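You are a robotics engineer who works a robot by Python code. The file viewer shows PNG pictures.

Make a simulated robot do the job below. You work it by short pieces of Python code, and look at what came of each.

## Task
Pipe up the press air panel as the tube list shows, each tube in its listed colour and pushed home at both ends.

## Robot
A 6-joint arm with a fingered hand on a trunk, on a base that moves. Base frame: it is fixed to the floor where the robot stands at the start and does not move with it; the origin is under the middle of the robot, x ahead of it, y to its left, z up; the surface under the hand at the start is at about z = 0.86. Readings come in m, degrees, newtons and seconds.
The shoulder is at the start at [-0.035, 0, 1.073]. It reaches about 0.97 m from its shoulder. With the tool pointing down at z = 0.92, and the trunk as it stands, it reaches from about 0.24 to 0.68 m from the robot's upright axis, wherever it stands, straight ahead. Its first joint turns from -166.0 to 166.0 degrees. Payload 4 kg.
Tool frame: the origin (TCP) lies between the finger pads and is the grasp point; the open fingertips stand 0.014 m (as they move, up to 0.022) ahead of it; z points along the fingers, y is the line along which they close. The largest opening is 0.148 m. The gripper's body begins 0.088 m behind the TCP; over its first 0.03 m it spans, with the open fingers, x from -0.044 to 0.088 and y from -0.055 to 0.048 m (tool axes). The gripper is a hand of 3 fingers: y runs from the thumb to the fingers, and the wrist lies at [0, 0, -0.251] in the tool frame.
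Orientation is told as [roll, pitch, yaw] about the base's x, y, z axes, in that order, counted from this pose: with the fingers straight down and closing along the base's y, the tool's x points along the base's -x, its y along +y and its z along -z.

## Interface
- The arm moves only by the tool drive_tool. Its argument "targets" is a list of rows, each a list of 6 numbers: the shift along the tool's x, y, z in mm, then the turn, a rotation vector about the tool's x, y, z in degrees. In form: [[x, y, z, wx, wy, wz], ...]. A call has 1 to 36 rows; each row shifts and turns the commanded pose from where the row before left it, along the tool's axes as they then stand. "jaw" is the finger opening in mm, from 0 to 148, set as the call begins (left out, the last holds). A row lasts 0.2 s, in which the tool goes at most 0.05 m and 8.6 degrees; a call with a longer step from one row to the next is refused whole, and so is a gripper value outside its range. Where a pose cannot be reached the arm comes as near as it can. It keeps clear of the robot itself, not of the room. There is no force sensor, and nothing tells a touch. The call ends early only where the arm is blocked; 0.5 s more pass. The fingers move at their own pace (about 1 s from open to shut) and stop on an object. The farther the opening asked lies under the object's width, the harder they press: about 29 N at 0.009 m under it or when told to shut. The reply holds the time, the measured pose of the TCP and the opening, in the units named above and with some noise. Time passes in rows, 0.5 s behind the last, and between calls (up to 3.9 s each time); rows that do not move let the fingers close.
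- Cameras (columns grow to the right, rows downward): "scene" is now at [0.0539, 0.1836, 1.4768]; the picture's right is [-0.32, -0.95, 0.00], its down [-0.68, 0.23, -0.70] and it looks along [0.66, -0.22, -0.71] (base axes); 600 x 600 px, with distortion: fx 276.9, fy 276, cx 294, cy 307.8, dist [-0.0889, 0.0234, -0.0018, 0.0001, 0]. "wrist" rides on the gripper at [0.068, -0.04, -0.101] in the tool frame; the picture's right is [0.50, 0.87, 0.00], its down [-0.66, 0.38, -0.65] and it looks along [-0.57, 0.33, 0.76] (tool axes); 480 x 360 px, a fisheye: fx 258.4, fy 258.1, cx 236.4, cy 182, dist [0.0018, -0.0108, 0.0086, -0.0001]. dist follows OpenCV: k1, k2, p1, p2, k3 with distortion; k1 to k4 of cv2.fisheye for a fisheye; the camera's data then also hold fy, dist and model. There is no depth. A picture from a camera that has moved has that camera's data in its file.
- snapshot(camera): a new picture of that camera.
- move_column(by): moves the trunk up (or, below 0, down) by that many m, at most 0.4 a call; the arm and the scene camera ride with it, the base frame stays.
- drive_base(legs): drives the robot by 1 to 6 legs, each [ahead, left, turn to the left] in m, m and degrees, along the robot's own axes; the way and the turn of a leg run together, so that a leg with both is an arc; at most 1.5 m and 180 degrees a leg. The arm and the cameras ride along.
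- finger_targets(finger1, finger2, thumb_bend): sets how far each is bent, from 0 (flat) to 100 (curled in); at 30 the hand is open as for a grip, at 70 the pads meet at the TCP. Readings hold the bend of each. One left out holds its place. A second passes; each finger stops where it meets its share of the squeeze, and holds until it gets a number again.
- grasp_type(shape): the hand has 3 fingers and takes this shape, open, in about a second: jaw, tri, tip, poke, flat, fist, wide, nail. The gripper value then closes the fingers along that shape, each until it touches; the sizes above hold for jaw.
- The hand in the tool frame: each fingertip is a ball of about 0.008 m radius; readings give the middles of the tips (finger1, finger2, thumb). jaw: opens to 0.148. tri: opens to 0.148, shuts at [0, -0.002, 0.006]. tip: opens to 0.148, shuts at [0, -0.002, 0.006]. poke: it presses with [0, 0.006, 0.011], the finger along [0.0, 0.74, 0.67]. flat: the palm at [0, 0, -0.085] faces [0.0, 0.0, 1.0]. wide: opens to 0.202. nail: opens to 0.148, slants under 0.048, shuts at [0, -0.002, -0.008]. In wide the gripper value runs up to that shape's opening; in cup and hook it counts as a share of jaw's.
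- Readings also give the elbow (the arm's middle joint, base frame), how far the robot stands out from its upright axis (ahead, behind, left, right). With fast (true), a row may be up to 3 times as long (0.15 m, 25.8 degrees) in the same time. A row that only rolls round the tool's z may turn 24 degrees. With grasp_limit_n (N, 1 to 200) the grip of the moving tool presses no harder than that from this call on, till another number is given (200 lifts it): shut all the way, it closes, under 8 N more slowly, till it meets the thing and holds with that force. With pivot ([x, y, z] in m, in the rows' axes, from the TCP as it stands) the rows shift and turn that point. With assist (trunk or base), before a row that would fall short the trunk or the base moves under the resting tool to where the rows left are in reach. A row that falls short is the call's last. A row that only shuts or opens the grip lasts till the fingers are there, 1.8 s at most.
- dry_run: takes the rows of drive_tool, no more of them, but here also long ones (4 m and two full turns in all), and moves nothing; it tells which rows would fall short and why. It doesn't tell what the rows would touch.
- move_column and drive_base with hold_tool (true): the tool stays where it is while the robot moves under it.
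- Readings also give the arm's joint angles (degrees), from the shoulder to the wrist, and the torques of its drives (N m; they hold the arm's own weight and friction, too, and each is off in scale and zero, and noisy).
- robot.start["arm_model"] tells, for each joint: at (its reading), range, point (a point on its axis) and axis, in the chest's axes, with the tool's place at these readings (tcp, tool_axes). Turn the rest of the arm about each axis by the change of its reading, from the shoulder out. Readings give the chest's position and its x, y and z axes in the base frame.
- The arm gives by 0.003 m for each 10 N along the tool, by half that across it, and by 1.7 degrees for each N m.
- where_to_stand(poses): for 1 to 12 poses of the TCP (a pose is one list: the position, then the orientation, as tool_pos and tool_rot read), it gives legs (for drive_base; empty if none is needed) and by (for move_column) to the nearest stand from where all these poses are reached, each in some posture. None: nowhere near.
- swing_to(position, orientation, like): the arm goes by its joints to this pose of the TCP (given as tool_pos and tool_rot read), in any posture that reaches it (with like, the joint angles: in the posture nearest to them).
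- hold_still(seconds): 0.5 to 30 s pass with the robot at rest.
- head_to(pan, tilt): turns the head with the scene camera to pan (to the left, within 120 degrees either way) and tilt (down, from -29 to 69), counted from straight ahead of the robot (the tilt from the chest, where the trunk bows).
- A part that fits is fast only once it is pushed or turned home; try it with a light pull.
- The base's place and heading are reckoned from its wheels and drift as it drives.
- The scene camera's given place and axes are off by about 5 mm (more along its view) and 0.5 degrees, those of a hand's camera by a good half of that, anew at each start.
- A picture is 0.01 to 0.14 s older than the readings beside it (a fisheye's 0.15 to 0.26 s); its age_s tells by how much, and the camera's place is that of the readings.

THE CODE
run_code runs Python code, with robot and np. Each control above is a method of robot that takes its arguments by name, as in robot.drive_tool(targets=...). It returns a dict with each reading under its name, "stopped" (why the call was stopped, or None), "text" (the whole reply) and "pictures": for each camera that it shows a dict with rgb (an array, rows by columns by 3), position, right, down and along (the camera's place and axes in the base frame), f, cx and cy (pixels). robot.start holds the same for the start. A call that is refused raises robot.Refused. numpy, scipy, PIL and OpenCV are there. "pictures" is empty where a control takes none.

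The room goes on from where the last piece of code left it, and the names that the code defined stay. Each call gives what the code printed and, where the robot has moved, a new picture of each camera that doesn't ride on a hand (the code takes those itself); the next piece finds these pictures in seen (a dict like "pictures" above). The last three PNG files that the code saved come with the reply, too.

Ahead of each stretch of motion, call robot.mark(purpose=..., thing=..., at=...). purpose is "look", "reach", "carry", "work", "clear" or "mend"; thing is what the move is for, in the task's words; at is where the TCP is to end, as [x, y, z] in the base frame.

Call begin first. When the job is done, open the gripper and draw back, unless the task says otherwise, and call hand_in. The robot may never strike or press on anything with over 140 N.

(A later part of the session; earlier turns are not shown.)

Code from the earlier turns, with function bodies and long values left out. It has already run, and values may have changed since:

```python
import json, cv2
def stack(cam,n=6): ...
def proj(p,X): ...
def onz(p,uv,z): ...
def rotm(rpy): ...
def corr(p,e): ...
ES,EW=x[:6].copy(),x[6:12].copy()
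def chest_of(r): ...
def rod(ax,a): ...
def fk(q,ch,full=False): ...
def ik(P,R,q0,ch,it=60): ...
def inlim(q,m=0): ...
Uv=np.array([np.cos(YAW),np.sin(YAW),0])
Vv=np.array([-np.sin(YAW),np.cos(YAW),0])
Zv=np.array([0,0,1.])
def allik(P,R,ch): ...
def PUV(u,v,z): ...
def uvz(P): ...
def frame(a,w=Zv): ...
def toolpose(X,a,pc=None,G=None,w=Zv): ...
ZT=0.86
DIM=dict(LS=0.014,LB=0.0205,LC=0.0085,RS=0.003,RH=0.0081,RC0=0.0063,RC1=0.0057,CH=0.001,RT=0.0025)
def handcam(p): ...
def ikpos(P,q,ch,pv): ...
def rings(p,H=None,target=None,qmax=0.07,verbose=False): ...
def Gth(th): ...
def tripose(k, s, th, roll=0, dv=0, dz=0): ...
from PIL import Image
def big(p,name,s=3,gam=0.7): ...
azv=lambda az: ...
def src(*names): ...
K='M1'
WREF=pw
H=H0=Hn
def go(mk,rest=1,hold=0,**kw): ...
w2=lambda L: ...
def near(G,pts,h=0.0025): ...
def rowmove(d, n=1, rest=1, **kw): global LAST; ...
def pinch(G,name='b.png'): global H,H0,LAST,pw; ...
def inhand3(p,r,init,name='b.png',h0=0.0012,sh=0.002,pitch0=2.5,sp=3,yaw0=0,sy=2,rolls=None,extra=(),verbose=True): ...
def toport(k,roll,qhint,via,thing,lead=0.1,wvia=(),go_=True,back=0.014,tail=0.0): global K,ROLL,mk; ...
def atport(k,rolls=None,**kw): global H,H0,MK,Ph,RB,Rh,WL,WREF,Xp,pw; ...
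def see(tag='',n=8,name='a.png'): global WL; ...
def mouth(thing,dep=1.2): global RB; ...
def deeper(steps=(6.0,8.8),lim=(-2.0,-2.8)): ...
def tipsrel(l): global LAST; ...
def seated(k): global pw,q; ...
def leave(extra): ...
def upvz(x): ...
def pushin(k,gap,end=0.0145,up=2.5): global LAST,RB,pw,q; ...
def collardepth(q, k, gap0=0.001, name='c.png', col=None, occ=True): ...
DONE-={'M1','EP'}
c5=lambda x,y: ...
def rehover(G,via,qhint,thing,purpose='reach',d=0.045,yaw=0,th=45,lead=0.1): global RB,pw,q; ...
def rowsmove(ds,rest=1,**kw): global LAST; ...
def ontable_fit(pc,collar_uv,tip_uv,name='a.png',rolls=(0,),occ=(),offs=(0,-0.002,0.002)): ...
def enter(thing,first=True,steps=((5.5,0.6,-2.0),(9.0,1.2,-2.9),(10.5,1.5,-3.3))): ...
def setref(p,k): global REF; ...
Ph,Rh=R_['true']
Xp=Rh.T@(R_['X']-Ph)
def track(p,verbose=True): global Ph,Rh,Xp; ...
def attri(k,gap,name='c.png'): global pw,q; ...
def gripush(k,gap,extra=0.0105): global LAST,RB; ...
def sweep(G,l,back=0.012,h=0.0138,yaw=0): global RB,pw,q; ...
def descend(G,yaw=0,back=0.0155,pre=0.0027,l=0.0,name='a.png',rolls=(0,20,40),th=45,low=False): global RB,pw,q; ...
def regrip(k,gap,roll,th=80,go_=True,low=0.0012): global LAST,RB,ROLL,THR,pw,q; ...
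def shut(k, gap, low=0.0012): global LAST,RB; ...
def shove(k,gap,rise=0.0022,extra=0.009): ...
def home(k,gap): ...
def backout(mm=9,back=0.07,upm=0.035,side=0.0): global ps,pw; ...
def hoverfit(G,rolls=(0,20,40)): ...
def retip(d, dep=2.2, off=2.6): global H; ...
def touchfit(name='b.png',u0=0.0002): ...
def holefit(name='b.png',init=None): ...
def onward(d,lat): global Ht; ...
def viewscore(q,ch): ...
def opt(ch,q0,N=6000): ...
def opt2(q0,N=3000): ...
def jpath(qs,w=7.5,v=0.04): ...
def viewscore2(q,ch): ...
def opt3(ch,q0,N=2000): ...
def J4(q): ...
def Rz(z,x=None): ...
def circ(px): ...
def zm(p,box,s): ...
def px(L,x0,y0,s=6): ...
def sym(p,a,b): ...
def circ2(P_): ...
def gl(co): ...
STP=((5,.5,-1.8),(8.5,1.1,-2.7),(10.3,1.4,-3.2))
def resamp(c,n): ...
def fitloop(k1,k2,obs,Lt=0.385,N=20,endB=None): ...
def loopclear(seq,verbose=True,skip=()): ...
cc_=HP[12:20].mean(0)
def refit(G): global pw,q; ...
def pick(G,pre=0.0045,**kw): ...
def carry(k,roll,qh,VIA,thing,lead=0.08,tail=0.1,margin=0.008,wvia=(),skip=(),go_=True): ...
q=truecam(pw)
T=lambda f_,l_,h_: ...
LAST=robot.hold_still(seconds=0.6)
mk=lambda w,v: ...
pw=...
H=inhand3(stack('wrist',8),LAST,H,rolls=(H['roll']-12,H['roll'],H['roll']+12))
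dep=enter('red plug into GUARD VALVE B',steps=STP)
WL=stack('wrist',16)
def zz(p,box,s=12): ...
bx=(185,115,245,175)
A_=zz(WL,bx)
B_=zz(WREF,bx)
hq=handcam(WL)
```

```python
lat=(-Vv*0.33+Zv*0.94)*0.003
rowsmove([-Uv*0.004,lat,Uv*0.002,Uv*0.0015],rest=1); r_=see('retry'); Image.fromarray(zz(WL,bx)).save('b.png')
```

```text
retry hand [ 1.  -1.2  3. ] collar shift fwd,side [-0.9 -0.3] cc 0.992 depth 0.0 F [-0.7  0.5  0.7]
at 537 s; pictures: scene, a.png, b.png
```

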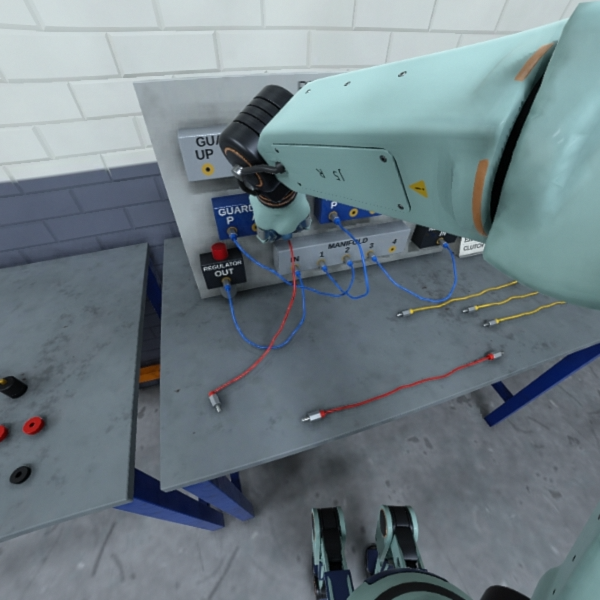

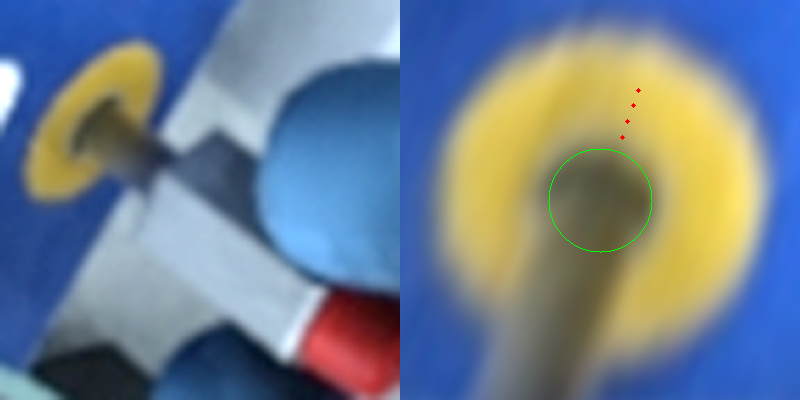

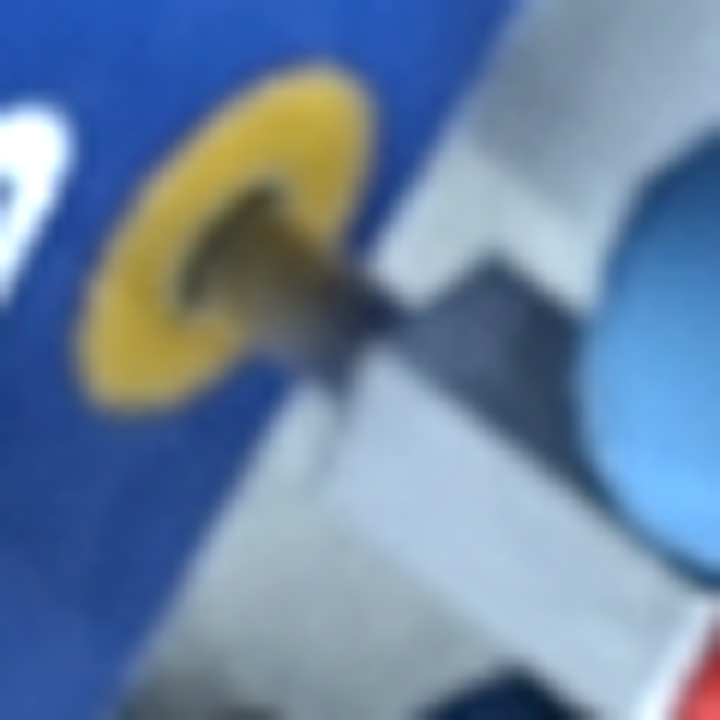

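```python
rowsmove([Uv*0.0014+Zv*0.0002]*3,rest=1); eh,s,cc,f=see('on1')
if s[0]>-2.6 and cc>0.9:
    rowsmove([Uv*0.0014+Zv*0.0002]*3,rest=1); eh,s,cc,f=see('on2')
Ht,e,a_=holefit(init=H)
```

```text
on1 hand [ 3.8 -1.2  3.7] collar shift fwd,side [-1.4 -0.3] cc 0.987 depth 2.4 F [1.7 0.4 0.3]
on2 hand [ 8.  -1.   5.1] collar shift fwd,side [-2.4 -0.7] cc 0.988 depth 5.6 F [2.8 0.3 1.2]
tip-port uvz mm [ 6.3  0.2 -0.4] yaw,pitch [ 1.6 -4.5]
at 539 s; pictures: scene, a.png, b.png
```

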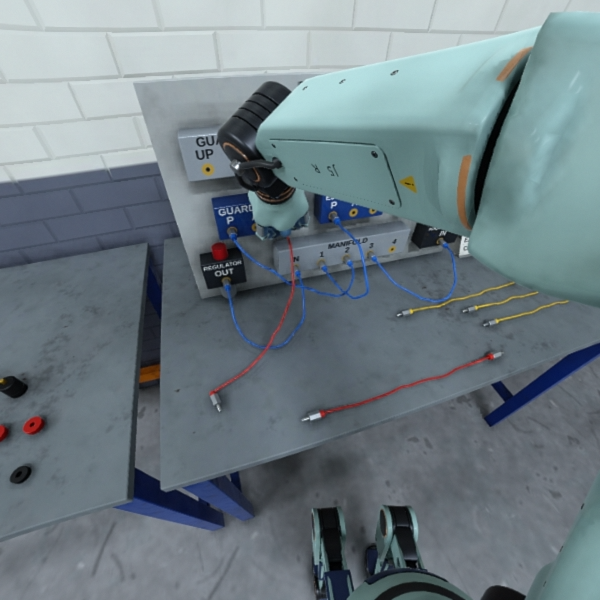

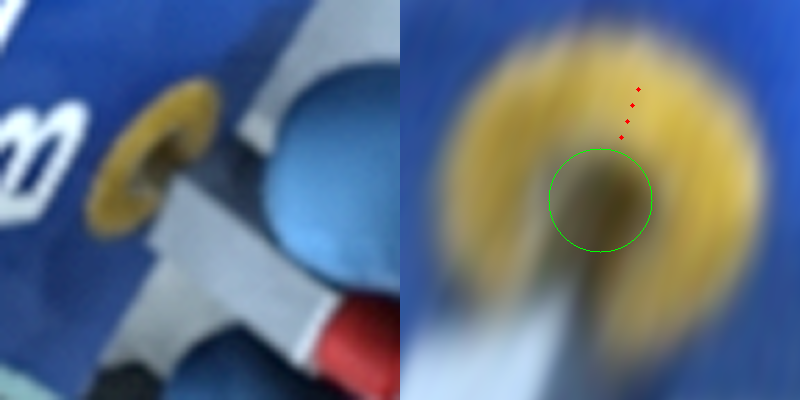

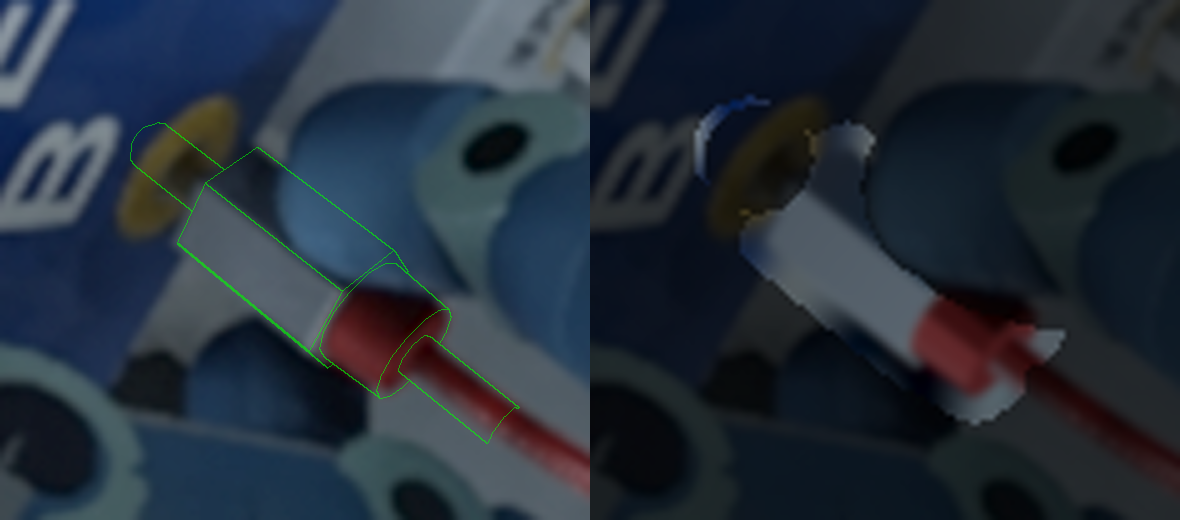

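```python
GAP=0.014-0.0063; ch=chest_of(LAST); print(allik(*tripose(K,0.038,80,-5),ch),loopclear([tripose(K,0.03,80,-5),tripose(K,0.04,60,-8)]))
regrip(K,GAP,-5,th=80); big(pw,'w.png',2)
```

```text
loop M2-GP 7 mm (0, 'f2', [0.52, 0.105, 1.031])
[array([-28.,  -3., 126.,  20., -37., 155.]), array([ -28.,   -3.,  126., -160.,   37.,  -25.])] 0.007181481028187312
t 542.9 err mm [-0.5 -0.5 -1.2] deg 0.3 q [-27.3, -2.6, 0.0, 125.8, 19.7, -36.3, 154.9]
rings ['GU', 'GD'] true-read uvz mm [-0.2 -1.7 -1. ] deg 0.27
P3 [-37.   -1.3  -4.1]
at 543 s; pictures: scene, c.png, w.png
```

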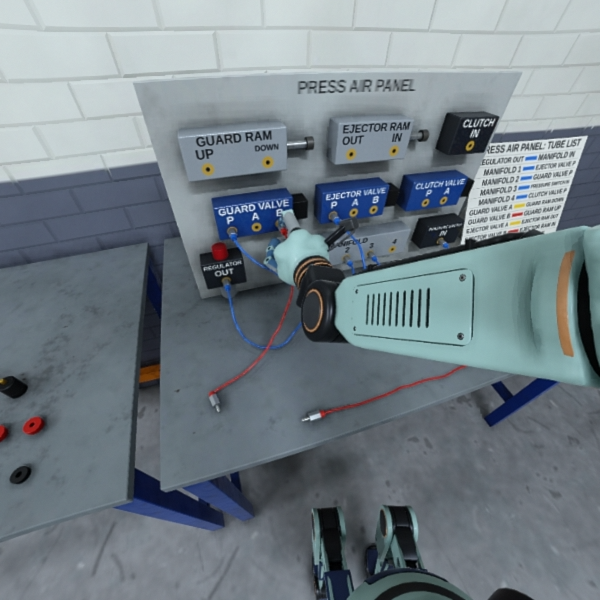

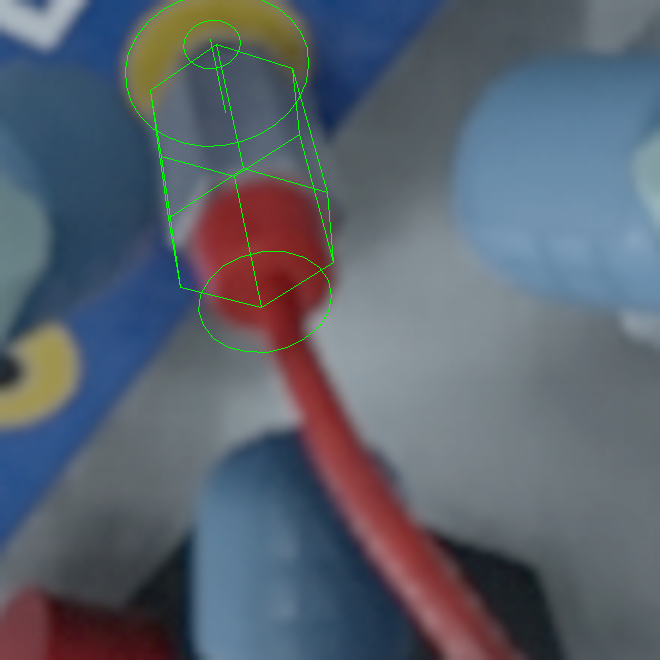

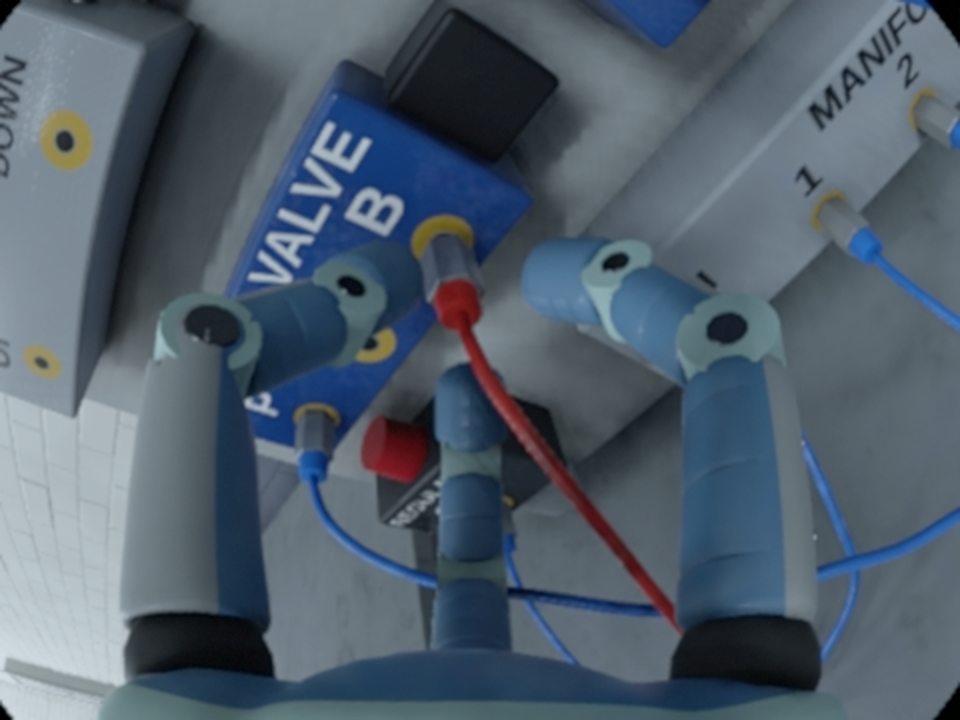

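```python
GAP=0.007; f=home(K,GAP); cd=collardepth(q,K,name='a.png')
```

```text
trim [0.2 1.2 2.9]
544.2 jaw [68.0, 68.0, 69.0] [[0.0098, 0.0053, 0.0066], [-0.009, 0.0054, 0.0071], [-0.0003, -0.0101, 0.0063]] 0.0034
F [ 5.6  0.2 -0.3] P3 [-38.4  -0.1  -0.8] tips u [-38.8 -38.3 -36.3]
546.4 jaw [70.0, 70.0, 69.0] [[0.0094, 0.0047, 0.0037], [-0.0066, 0.0053, 0.0055], [0.0007, -0.0071, 0.0051]] 0.0054
F [25.  -0.9 -2.7] P3 [-30.7   0.3   2. ] tips u [-33.9 -32.2 -30.3]
GB gap mm -0.5 off [-0. -0.] rms 5.2
at 546 s; pictures: scene, b.png, c.png, a.png
```

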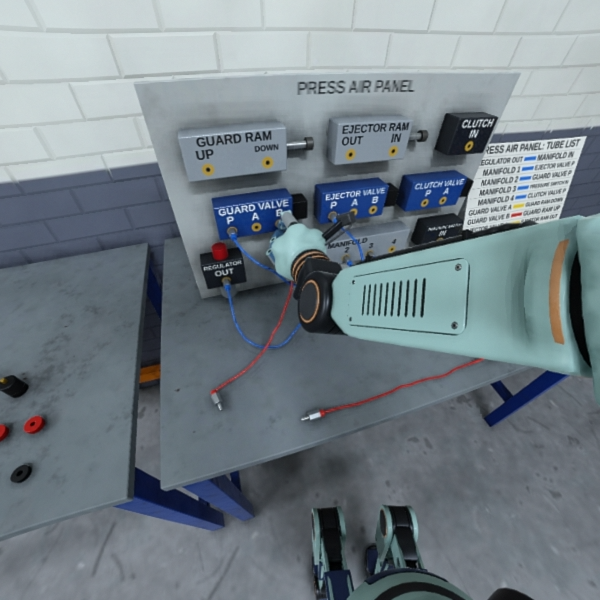

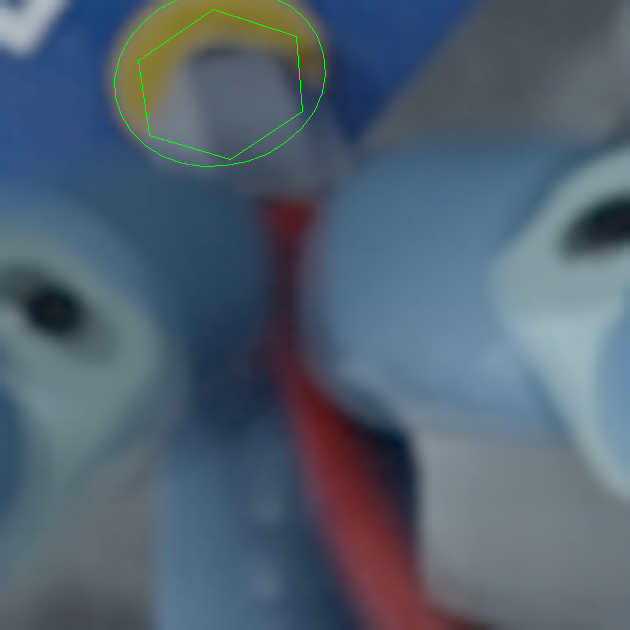

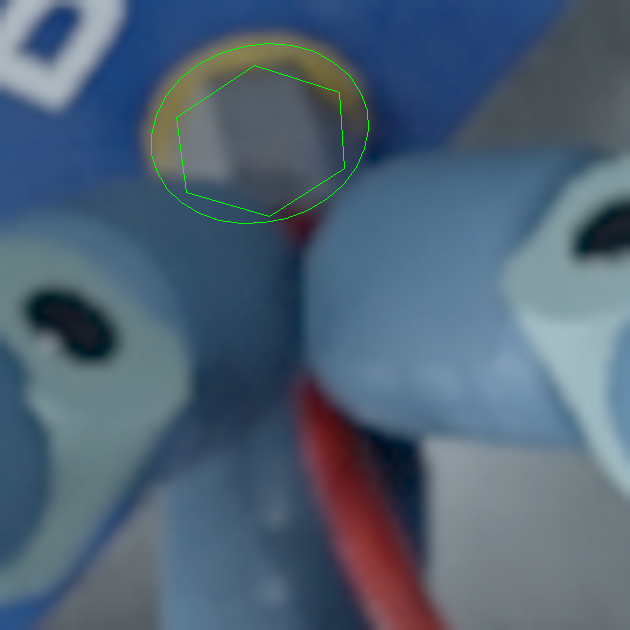

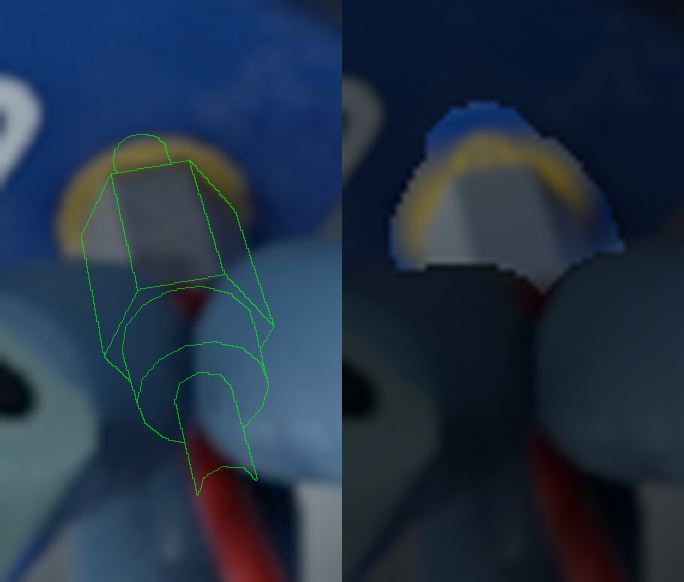

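```python
DONE.add('GB')
def chest_at(u,v,az,z=1.17,pitch=7.7):
    h=np.arctan2(Uv[1],Uv[0])+np.radians(az); Rb=rod(Zv,h); return PUV(u,v,0)+Rb@np.array([-0.065,0,z]),Rb@rod(np.array([0,1.,0]),np.radians(pitch))
FD=[np.array([0.866,0.5,0]),np.array([-0.866,0.5,0]),np.array([0,-1.,0])]; EZ=np.array([0,0,1.])
def fing(j,mode):
    if mode=='pinch': K_=[(0.036,-0.091),(0.05,-0.04),(0.034,-0.01),(0.021,0.006)]
    elif mode=='tuck': K_=[(0.036,-0.091),(0.027,-0.04),(-0.007,-0.032),(-0.028,-0.038)]
    else: s=np.radians(mode); K_=[(0.036+l*np.sin(s),-0.091+l*np.cos(s)) for l in (0,0.053,0.087,0.1075)]
    K_=resamp(K_,9); return np.array([FD[j]*r+EZ*z for r,z in K_]),np.linspace(0.0125,0.008,9)
def handmodel(modes):
    P_=[];R__=[];N_=[]
    for j,m in enumerate(modes):
        a,b=fing(j,m); P_+=list(a); R__+=list(b); N_+=[('f1','f2','th')[j]+str(i) for i in range(9)]
    for z_,r_ in ((-0.125,0.046),(-0.15,0.043),(-0.18,0.036),(-0.215,0.042),(-0.25,0.055)): P_.append([0,0,z_]); R__.append(r_); N_.append('body%.2f'%z_)
    for j in range(3): P_.append(FD[j]*0.034+EZ*-0.103); R__.append(0.018); N_.append('palm')
    P_+=[cc_,cc_*0.6+np.array([0,0,-0.13])*0.4]; R__+=[0.027,0.014]; N_+=['cam','camarm']
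    return np.array(P_,float),np.array(R__),N_
GT=dict(u=0.832,v=0.202)
def obst(W):
    X=np.c_[W@Uv,W@Vv,W[:,2]]; box=lambda lo,hi: np.linalg.norm(np.maximum(0,np.maximum(np.array(lo)-X,X-np.array(hi))),axis=1)
    d1=box([0.655,-0.46,0.8],[0.678,GT['v']+0.05,1.302]); d2=box([0.58,-0.45,0.8],[0.66,GT['v']+0.035,1.26])
    dh=((X[:,0]-GT['u'])+0.43*(X[:,2]-0.866))/1.0885; dv=np.maximum(X[:,1]-GT['v'],GT['v']-0.014-X[:,1]); d3=np.where((dh>0)&(dv>0),np.hypot(dh,dv),np.maximum(dh,dv))
    return np.stack([d1,d2,d3,0.985-X[:,0],X[:,2]-ZT],1)
ON=['plate','blocks','gusset','wall','bench']
def armclear(q,ch,hm,skip=()):
    P,R,pts,axs=fk(q,ch,True); W=np.r_[P+hm[0]@R.T,[pts[4]*f+pts[2]*(1-f) for f in np.linspace(0.2,1,12)]]; rad=np.r_[hm[1],[0.055]*12]; N_=hm[2]+['fore']*12
    D=obst(W)-rad[:,None]
    for i,n in enumerate(N_):
        if n in skip: D[i,4]=9
        elif n[:2] in ('f1','f2','th'): D[i,4]+=0.015
    i,j=np.unravel_index(D.argmin(),D.shape); return D.min(),(N_[i],ON[j])
from scipy.optimize import minimize
def bestdrag(X,ch,splay,q0,minJ4=38,w_=0):
    hm=handmodel(['pinch',splay,'pinch']); tip=fing(1,splay)[0][-1]
    def J(x):
        q=ikpos(X,np.r_[q0[:3],x],ch,tip); P,R=fk(q,ch); e=np.linalg.norm(P+R@tip-X); c,who=armclear(q,ch,hm,('f27','f28','f26'))
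        return -min(c,0.045)+5*e+0.001*max(0,minJ4-q[2])+0.001*max(0,abs(x[1])-105)+w_*np.abs(x-q0[3:]).sum(),q,c,who
    r=minimize(lambda x:J(x)[0],np.array(q0[3:],float),method='Nelder-Mead',options=dict(maxfev=250,xatol=0.2,fatol=1e-5,initial_simplex=np.array(q0[3:],float)+np.r_[np.zeros((1,3)),np.eye(3)*10])); return J(r.x)
X0=PUV(0.826,0.112,ZT+0.0225)
for v0 in (0.40,0.48):
  c_h=chest_at(0.16,v0,0)
  for sp in (25,43,60):
    B_=min([bestdrag(X0,c_h,sp,np.array([5,60,40,60,-65,j7])) for j7 in (-30,40)],key=lambda r:r[0]); P,R=fk(B_[1],c_h)
    print(v0,sp,B_[1].round(),round(B_[2],3),B_[3],'tcp',uvz(P).round(3),'z',uvz(R[:,2]).round(2),'cam',uvz(P+R@cc_).round(2))
```

```text
0.4 25 [  7.  72.  38. 112. -52. -10.] 0.023 ('palm', 'gusset') tcp [0.894 0.115 0.929] z [ 0.3  -0.78 -0.54] cam [0.93 0.2  1.04]
0.4 43 [  6.  75.  38.  93. -56.  15.] 0.033 ('cam', 'wall') tcp [0.906 0.104 0.959] z [ 0.37 -0.88 -0.31] cam [0.93 0.21 1.06]
0.4 60 [  6.  77.  38.  78. -61.  29.] 0.033 ('th4', 'wall') tcp [0.913 0.099 0.985] z [ 0.41 -0.9  -0.1 ] cam [0.91 0.22 1.07]
0.48 25 [ 15.  71.  38. 121. -39. -28.] 0.019 ('palm', 'gusset') tcp [0.895 0.122 0.925] z [ 0.38 -0.68 -0.62] cam [0.93 0.2  1.04]
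0.48 43 [ 14.  73.  38.  97. -41.   4.] 0.031 ('cam', 'wall') tcp [0.912 0.11  0.952] z [ 0.45 -0.79 -0.41] cam [0.93 0.2  1.06]
0.48 60 [ 13.  76.  38.  74. -48.  27.] 0.031 ('th6', 'wall') tcp [0.921 0.107 0.978] z [ 0.5  -0.85 -0.16] cam [0.92 0.22 1.06]
at 546 s; pictures: none, as the robot has not moved
```

```python
HMP=handmodel(['pinch','pinch','tuck'])
def pinchpose(X,az,th,roll):
    w=Zv*np.cos(np.radians(roll))-frame(azv(az))[:,1]*np.sin(np.radians(roll)); return toolpose(X,azv(az),pc=np.array([0,0.0105,0.006]),G=Gth(th),w=w)
def bestpinch(X,paz,c_h,mis=25,rl=10,minJ4=32):
    out=[]
    for az in np.arange(paz-180-mis,paz-180+mis+1,5):
        for th in (20,25,30,35,40,45,50,55):
            for roll in (-rl,0,rl):
                P,R=pinchpose(X,az,th,roll); Wr=P-R[:,2]*0.251
                if np.linalg.norm(Wr-(c_h[0]+c_h[1][:,0]*0.03))>0.718: continue
                q_,e=ik(P,R,[7,70,40,110,-70,80],c_h,60)
                if e>1e-3 or q_[2]<minJ4 or not inlim(q_,3): continue
                c,who=armclear(q_,c_h,HMP,('f15','f16','f17','f18','f25','f26','f27','f28','f14','f24')); out.append((round(c,3),az,th,roll,q_.round().tolist(),who))
    return sorted(out,key=lambda o:-o[0])[:2]
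for u0,v0 in ((0.165,0.38),(0.165,0.45),(0.18,0.40)):
    c_h=chest_at(u0,v0,0); print(u0,v0,bestpinch(PUV(0.826,0.108,ZT+0.008),78,c_h))
```

```text
0.165 0.38 [(np.float64(-0.014), np.int64(-77), 45, -10, [8.0, 73.0, 39.0, 129.0, -62.0, 91.0], ('palm', 'gusset')), (np.float64(-0.015), np.int64(-77), 40, -10, [9.0, 74.0, 34.0, 136.0, -64.0, 85.0], ('fore', 'plate'))]
0.165 0.45 [(np.float64(-0.017), np.int64(-82), 40, 0, [15.0, 72.0, 38.0, 136.0, -54.0, 91.0], ('body-0.12', 'gusset')), (np.float64(-0.018), np.int64(-97), 40, 10, [15.0, 74.0, 34.0, 136.0, -58.0, 108.0], ('palm', 'gusset'))]
0.18 0.4 [(np.float64(-0.01), np.int64(-77), 40, -10, [11.0, 70.0, 42.0, 134.0, -60.0, 87.0], ('fore', 'plate')), (np.float64(-0.011), np.int64(-107), 40, 10, [11.0, 75.0, 33.0, 137.0, -68.0, 118.0], ('palm', 'gusset'))]
at 546 s; pictures: none, as the robot has not moved
```

```python
c_h=chest_at(0.16,0.41,0); q0=np.array([6,75,38,93,-56,15.])
for u,v,h in ((0.826,0.112,0.0225),(0.836,0.15,0.0225),(0.848,0.18,0.0225),(0.856,0.21,0.0225),(0.858,0.25,0.0225),(0.85,0.30,0.0225),(0.826,0.112,0.06),(0.85,0.2,0.09)):
    B_=bestdrag(PUV(u,v,ZT+h),c_h,43,q0,w_=2e-5); P,R=fk(B_[1],c_h); print((u,v,h),B_[1].round(),round(B_[2],3),B_[3],'z',uvz(R[:,2]).round(2),'finger',uvz(R@(fing(1,43)[0][-1]-fing(1,43)[0][0])/0.1075).round(2))
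for X,paz in (((0.858,0.25),80),((0.85,0.30),80),((0.85,0.30),95),((0.858,0.25),105)):
    print(X,paz,bestpinch(PUV(*X,ZT+0.008),paz,c_h,mis=25,rl=5,minJ4=36)[:1])
```

```text
(0.826, 0.112, 0.0225) [  7.  74.  38.  94. -55.  14.] 0.033 ('cam', 'wall') z [ 0.37 -0.87 -0.32] finger [-0.2  -0.65 -0.73]
(0.836, 0.15, 0.0225) [  8.  70.  38. 110. -52.  17.] 0.027 ('f26', 'gusset') z [ 0.33 -0.81 -0.5 ] finger [-0.14 -0.41 -0.9 ]
(0.848, 0.18, 0.0225) [  2.  74.  38.  93. -56.  15.] 0.015 ('f28', 'gusset') z [ 0.44 -0.84 -0.32] finger [-0.14 -0.67 -0.73]
(0.856, 0.21, 0.0225) [  0.  72.  42.  93. -56.  24.] 0.022 ('f28', 'gusset') z [ 0.45 -0.83 -0.33] finger [-0.08 -0.61 -0.79]
(0.858, 0.25, 0.0225) [ -1.  64.  55.  93. -56.  50.] 0.047 ('th4', 'wall') z [ 0.43 -0.82 -0.37] finger [ 0.09 -0.44 -0.89]
(0.85, 0.3, 0.0225) [ -5.  63.  57.  93. -56.  44.] 0.045 ('th4', 'wall') z [ 0.48 -0.78 -0.39] finger [ 0.05 -0.47 -0.88]
(0.826, 0.112, 0.06) [  6.  73.  38.  90. -62.  21.] 0.044 ('f23', 'gusset') z [ 0.31 -0.93 -0.21] finger [-0.18 -0.69 -0.7 ]
(0.85, 0.2, 0.09) [  2.  60.  54.  93. -56.  36.] 0.042 ('f28', 'gusset') z [ 0.42 -0.85 -0.33] finger [ 0.   -0.54 -0.84]
(0.858, 0.25) 80 [(np.float64(0.037), np.int64(-85), 35, 5, [2.0, 71.0, 37.0, 141.0, -61.0, 103.0], ('cam', 'gusset'))]
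(0.85, 0.3) 80 [(np.float64(0.05), np.int64(-90), 20, 5, [3.0, 69.0, 37.0, 158.0, -62.0, 98.0], ('th8', 'bench'))]
(0.85, 0.3) 95 [(np.float64(0.05), np.int64(-90), 20, 5, [3.0, 69.0, 37.0, 158.0, -62.0, 98.0], ('th8', 'bench'))]
(0.858, 0.25) 105 [(np.float64(0.037), np.int64(-85), 35, 5, [2.0, 71.0, 37.0, 141.0, -61.0, 103.0], ('cam', 'gusset'))]
at 546 s; pictures: none, as the robot has not moved
```

```python
backout(10,back=0.09,upm=0.055); SPRE=stack('scene',10); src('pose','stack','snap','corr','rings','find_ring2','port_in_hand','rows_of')
```

```text
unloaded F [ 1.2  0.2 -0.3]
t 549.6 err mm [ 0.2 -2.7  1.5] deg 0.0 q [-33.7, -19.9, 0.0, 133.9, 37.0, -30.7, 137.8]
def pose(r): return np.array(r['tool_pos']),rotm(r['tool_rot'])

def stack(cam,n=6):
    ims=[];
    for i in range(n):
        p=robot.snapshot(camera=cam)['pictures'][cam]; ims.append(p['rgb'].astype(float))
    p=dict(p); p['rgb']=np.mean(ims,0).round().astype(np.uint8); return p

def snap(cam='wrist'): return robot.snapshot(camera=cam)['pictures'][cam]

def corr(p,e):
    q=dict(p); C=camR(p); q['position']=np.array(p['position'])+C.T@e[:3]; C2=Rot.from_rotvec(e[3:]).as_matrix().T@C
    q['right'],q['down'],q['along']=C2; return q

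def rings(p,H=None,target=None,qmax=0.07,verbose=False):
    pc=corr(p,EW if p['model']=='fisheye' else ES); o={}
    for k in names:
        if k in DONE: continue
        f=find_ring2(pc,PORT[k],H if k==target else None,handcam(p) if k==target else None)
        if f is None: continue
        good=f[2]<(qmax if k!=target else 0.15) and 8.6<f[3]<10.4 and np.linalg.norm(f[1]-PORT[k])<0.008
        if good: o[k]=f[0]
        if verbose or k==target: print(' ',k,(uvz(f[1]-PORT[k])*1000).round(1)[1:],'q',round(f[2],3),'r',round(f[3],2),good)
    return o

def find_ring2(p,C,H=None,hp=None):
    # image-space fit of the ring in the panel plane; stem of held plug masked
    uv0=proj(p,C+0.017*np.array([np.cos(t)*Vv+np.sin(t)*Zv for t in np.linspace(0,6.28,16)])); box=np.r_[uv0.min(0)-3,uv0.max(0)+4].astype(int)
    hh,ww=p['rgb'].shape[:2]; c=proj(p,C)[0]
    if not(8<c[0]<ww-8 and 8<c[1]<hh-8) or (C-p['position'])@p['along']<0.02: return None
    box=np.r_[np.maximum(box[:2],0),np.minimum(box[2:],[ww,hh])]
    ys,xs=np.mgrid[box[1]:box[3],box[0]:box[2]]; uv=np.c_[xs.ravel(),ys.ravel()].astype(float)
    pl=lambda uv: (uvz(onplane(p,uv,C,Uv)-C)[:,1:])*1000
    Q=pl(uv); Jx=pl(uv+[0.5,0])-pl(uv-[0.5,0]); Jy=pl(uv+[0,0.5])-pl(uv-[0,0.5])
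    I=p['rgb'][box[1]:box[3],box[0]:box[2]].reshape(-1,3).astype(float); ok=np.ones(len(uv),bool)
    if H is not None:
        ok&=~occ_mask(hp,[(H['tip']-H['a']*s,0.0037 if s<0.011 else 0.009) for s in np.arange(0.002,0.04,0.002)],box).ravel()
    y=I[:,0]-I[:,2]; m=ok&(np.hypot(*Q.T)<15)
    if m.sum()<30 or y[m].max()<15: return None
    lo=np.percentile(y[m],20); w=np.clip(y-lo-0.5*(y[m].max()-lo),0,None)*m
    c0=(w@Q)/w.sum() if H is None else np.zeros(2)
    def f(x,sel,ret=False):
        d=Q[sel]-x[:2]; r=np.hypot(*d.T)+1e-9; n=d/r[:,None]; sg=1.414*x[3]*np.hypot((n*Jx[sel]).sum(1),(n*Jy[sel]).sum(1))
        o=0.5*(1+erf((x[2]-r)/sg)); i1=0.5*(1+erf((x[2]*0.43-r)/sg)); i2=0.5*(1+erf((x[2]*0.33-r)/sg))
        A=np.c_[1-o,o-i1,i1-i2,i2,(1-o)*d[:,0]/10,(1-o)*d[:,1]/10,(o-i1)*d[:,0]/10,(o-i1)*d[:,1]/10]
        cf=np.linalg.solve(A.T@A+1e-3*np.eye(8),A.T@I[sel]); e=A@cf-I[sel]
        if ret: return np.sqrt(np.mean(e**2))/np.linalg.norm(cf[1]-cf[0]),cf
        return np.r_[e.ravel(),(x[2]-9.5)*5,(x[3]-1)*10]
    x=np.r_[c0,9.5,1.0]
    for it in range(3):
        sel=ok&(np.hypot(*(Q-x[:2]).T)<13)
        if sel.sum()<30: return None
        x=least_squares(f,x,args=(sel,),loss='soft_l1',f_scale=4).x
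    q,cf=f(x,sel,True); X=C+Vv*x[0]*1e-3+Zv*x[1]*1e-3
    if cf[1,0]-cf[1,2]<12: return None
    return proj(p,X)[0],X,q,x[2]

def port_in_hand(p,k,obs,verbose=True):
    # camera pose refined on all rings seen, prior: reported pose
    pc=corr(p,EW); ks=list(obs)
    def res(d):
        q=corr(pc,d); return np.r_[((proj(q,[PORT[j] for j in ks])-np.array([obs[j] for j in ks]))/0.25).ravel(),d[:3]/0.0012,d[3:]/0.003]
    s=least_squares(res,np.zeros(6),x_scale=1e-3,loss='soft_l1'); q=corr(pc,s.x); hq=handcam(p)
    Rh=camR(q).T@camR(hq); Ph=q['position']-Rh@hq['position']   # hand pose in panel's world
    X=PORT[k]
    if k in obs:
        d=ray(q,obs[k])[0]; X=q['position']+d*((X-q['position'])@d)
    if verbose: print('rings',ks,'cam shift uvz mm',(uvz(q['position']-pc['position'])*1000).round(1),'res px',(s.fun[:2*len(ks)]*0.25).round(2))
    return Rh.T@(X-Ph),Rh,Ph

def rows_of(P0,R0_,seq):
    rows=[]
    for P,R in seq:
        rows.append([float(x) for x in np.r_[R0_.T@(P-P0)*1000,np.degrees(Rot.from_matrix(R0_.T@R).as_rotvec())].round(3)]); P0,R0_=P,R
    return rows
at 550 s; pictures: scene, w.png
```

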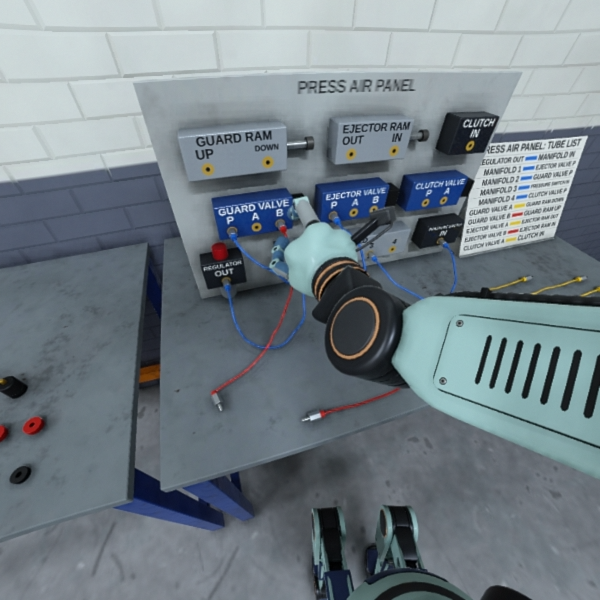

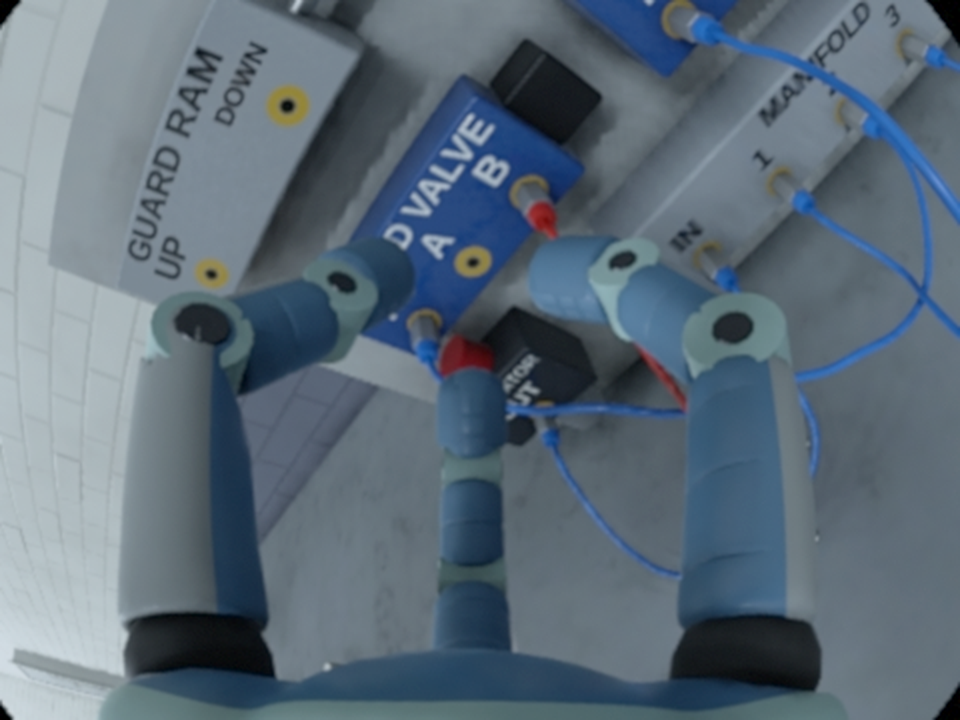

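```python
DR=[np.eye(3),np.zeros(3)]   # my correction of the odometry frame
def pose(r): return DR[0]@np.array(r['tool_pos'])+DR[1],DR[0]@rotm(r['tool_rot'])
def chest_of(r): return DR[0]@np.array(r['chest position'])+DR[1],DR[0]@np.array(r['chest axes']).T
def fixpic(p):
    p=dict(p); p['position']=DR[0]@np.array(p['position'])+DR[1]
    for k in ('right','down','along'): p[k]=DR[0]@np.array(p[k])
    return p
def snap(cam='wrist'): return fixpic(robot.snapshot(camera=cam)['pictures'][cam])
def stack(cam,n=6):
    L=[snap(cam) for i in range(n)]; p=L[-1]; p['rgb']=np.mean([x['rgb'].astype(float) for x in L],0).round().astype(np.uint8); return p
def stand():
    x,y,h=LAST['robot x, y, heading']; X=DR[0]@np.array([x,y,0])+DR[1]; a=DR[0]@np.array([np.cos(np.radians(h)),np.sin(np.radians(h)),0]); return uvz(X)[:2].round(4),round(np.degrees(np.arctan2(a@Vv,a@Uv)),2)
def leg(u,v,az):
    (u0,v0),a0=stand(); t=np.radians(az-a0); d=np.array([u-u0,v-v0]); m=np.radians(a0)+t/2; d=np.array([[np.cos(m),np.sin(m)],[-np.sin(m),np.cos(m)]])@d/np.sinc(t/2/np.pi); return [round(float(d[0]),4),round(float(d[1]),4),round(az-a0,2)]
STAND0=stand(); print(STAND0,leg(0.10,0.41,0),uvz(pose(LAST)[0]))
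THING='fifth blue tube (behind the panel) for MANIFOLD 4 - CLUTCH VALVE P'
robot.mark(purpose='reach',thing=THING,at=PUV(0.906,0.104,0.959).tolist())
LAST=robot.move_column(by=0.21); print(LAST['stopped'],LAST['chest position'],LAST['chest axes'],LAST['trunk travel left (down, up)'],uvz(pose(LAST)[0]),LAST['joint angles'],LAST['stands out'])
ps=stack('scene',6); big(ps,'s.png',2)
```

```text
(array([-0.0015,  0.0017]), np.float64(-16.55)) [0.0418, 0.4201, np.float64(16.55)] [0.4924 0.0598 1.1211]
None [-0.0392, 0.0007, 1.1687] [[0.9975, 0.0, -0.0711], [0.0, 1.0, 0.0], [0.0711, 0.0, 0.9975]] [-0.316, 0.001] [0.4901 0.0609 1.3295] [-32.6, -16.1, 0.0, 137.5, 35.5, -29.6, 143.5] [0.474, 0.26, 0.335, 0.26]
at 553 s; pictures: scene, s.png
```

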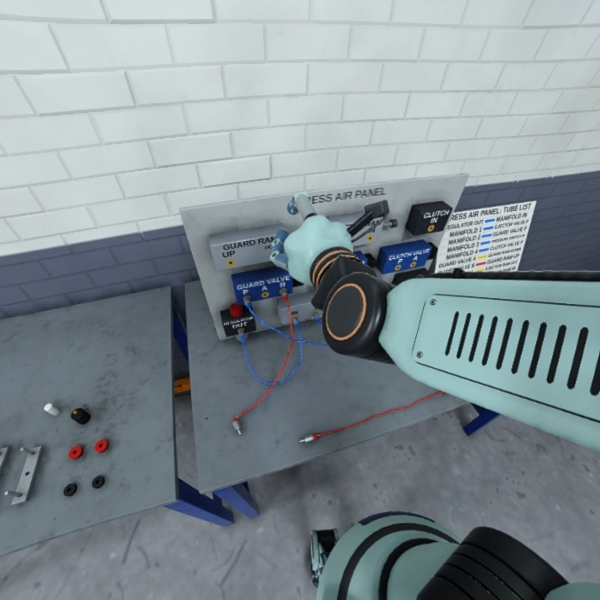

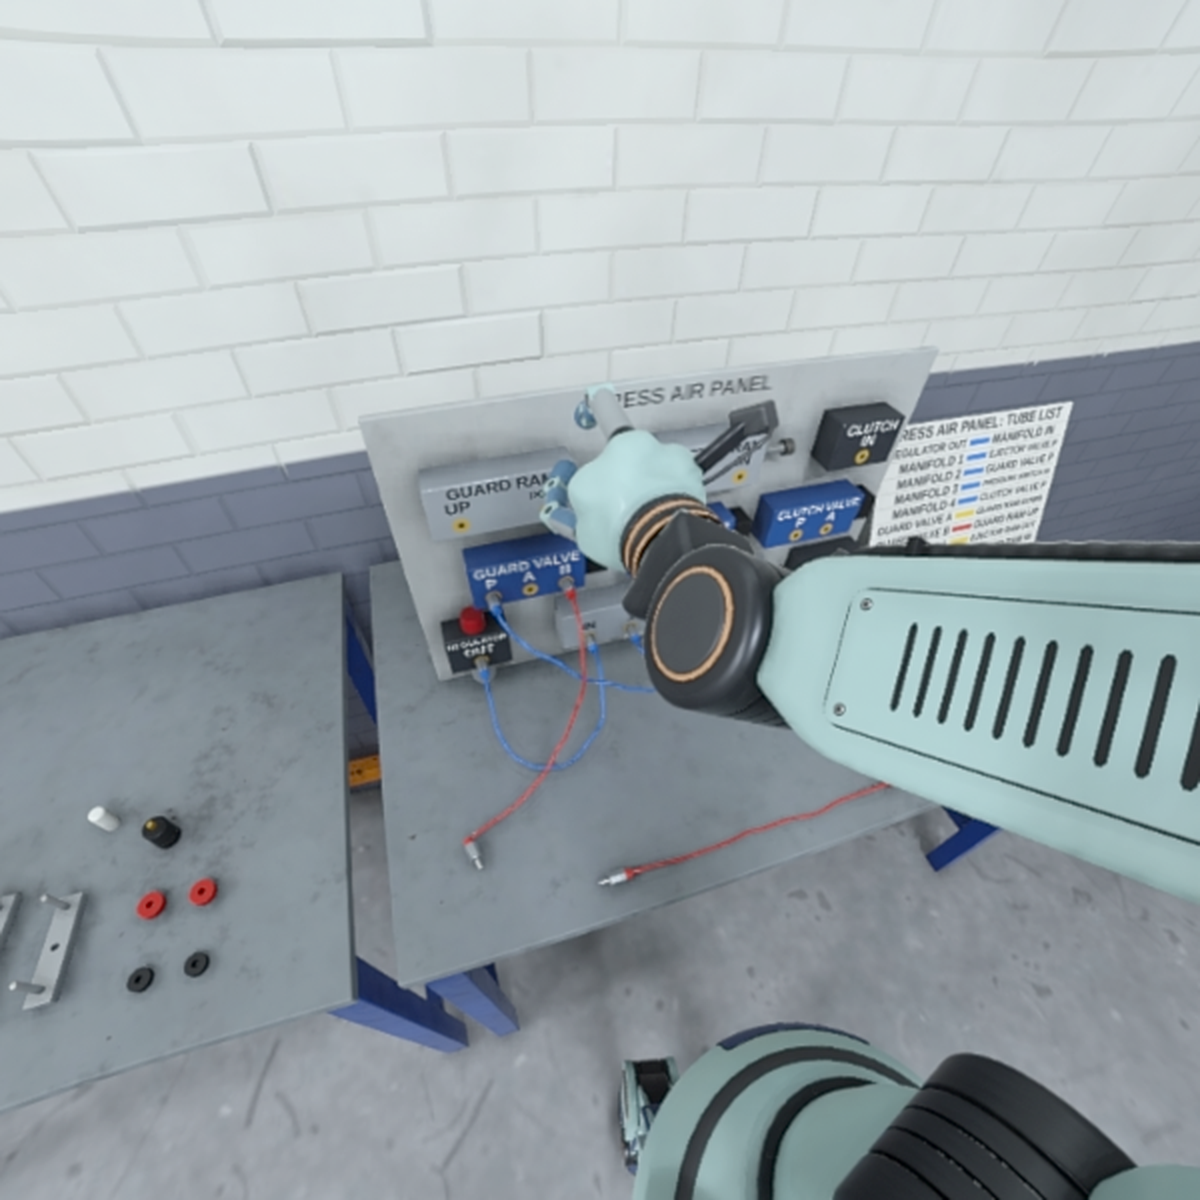

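```python
pc=corr(ps,ES); c0,RC=chest_of(LAST); A0=c0+RC@np.array([0.03,0,0]); ax=RC[:,2]
for z in (0.80,0.85,0.90,0.95): print(z,'belly',onz(pc,np.array([(800,1022),(720,1043),(868,1040)])/2,z).round(3).tolist())
print('knee',onz(pc,np.array([(622,1060),(678,1057)])/2,0.41).round(3).tolist())
I=cv2.resize(ps['rgb'],None,fx=3,fy=3,interpolation=cv2.INTER_CUBIC)
for h_,r_,x_ in ((-0.265,0.168,-0.033),(-0.206,0.135,-0.031),(-0.151,0.078,-0.003)):
    C=A0+ax*h_+RC[:,0]*x_; X=np.array([C+r_*(np.cos(t)*RC[:,0]+np.sin(t)*RC[:,1]) for t in np.linspace(-1.2,1.8,40)]); cv2.polylines(I,[((proj(pc,X)+0.5)*3).astype(np.int32)],False,(255,0,0),1); print(X[16].round(3))
Image.fromarray(I[1400:,800:1600]).resize((1600,800)).save('a.png')
def chest_at(u,v,az):
    h=np.arctan2(Uv[1],Uv[0])+np.radians(az); Rb=rod(Zv,h); return PUV(u,v,0)+Rb@np.array([-0.0373,0,1.1687]),Rb@rod(np.array([0,1.,0]),np.radians(4.08))
for u0 in (0.11,0.125):
    c_h=chest_at(u0,0.41,0); B_=bestdrag(X0,c_h,43,np.array([6,75,38,93,-56,15.]),minJ4=36); print(u0,B_[1].round(),round(B_[2],3),B_[3],bestpinch(PUV(0.855,0.26,ZT+0.008),80,c_h,mis=20,rl=5,minJ4=36)[:1])
```

```text
0.8 belly [[0.115, -0.042, 0.8], [0.097, 0.054, 0.8], [0.094, -0.117, 0.8]]
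0.85 belly [[0.111, -0.026, 0.85], [0.094, 0.064, 0.85], [0.092, -0.096, 0.85]]
0.9 belly [[0.107, -0.01, 0.9], [0.091, 0.074, 0.9], [0.089, -0.075, 0.9]]
0.95 belly [[0.103, 0.007, 0.95], [0.088, 0.084, 0.95], [0.086, -0.054, 0.95]]
knee [[0.099, 0.144, 0.41], [0.102, 0.05, 0.41]]
[0.106 0.006 0.893]
[0.08  0.005 0.954]
[0.055 0.003 1.011]
0.11 [  7.  79.  36.  95. -45.  -0.] 0.028 ('fore', 'plate') []
0.125 [  7.  79.  36.  94. -53.  10.] 0.032 ('body-0.12', 'gusset') [(np.float64(0.039), np.int64(-80), 35, 5, [1.0, 73.0, 42.0, 139.0, -57.0, 102.0], ('cam', 'gusset'))]
at 553 s; pictures: a.png
```

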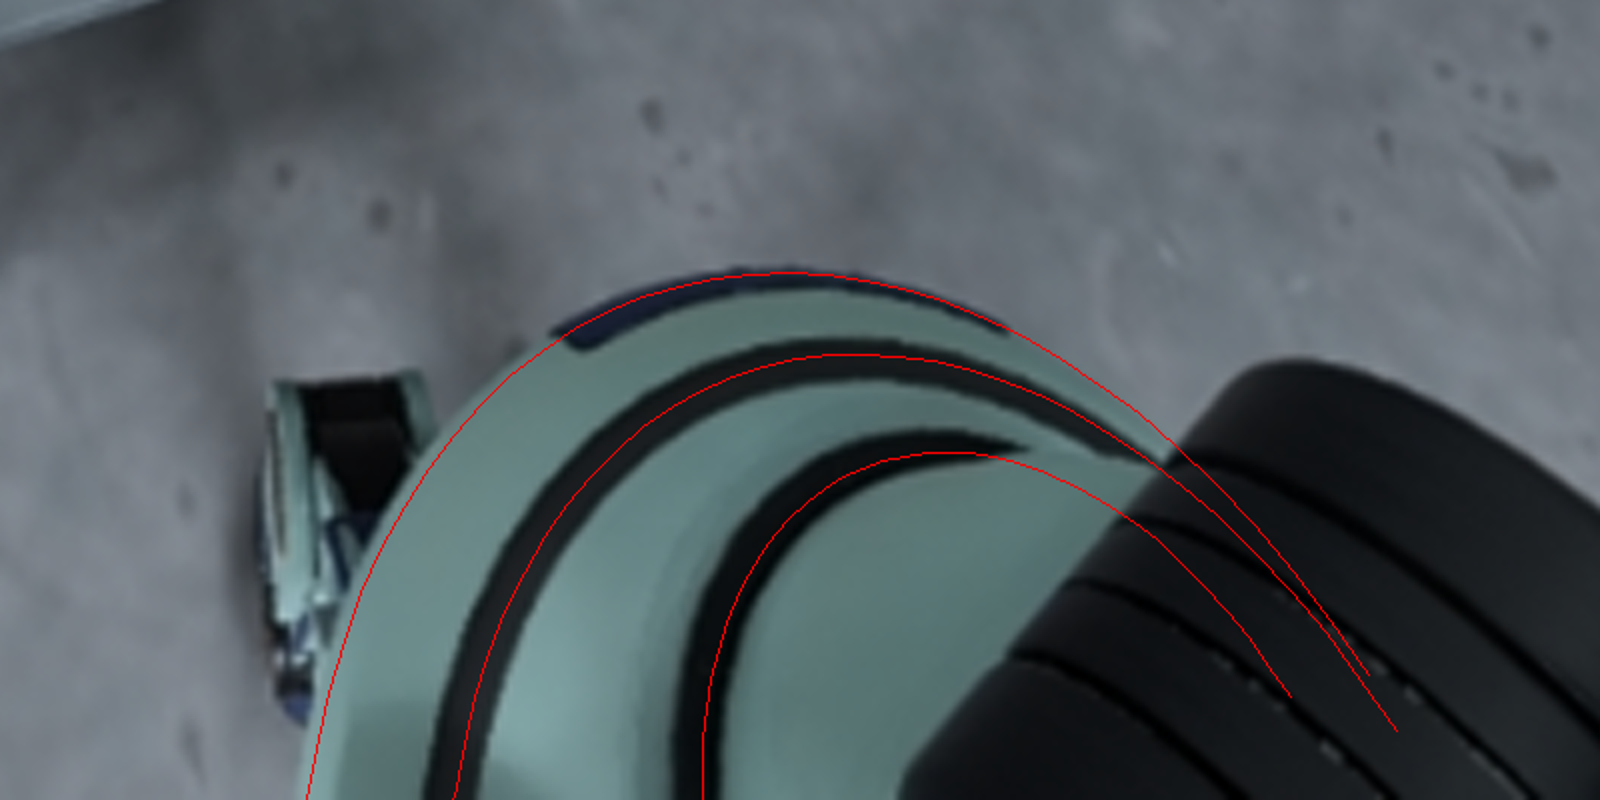

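```python
l_=leg(0.095,0.41,0); l_=[float(x) for x in l_]; LAST=robot.drive_base(legs=[l_]); print(LAST['stopped'],stand(),uvz(pose(LAST)[0]),LAST['joint angles'])
ps=stack('scene',8); big(ps,'s.png',2); o=rings(ps,verbose=True)
```

```text
stopped in leg 1: the robot was blocked (the scanner: something stands in the base's way); the commanded pose is now the measured one (array([0.0508, 0.148 ]), np.float64(-10.35)) [0.5346 0.2637 1.3298] [-32.5, -16.2, 0.0, 137.5, 35.4, -29.5, 143.6]
  GD [2.5 1.3] q 0.029 r 9.74 True
  EO [2.  1.4] q 0.046 r 9.63 True
  EI [2.7 1.6] q 0.044 r 9.55 True
  CI [2.7 1.8] q 0.031 r 9.61 True
at 559 s; pictures: scene, s.png
```

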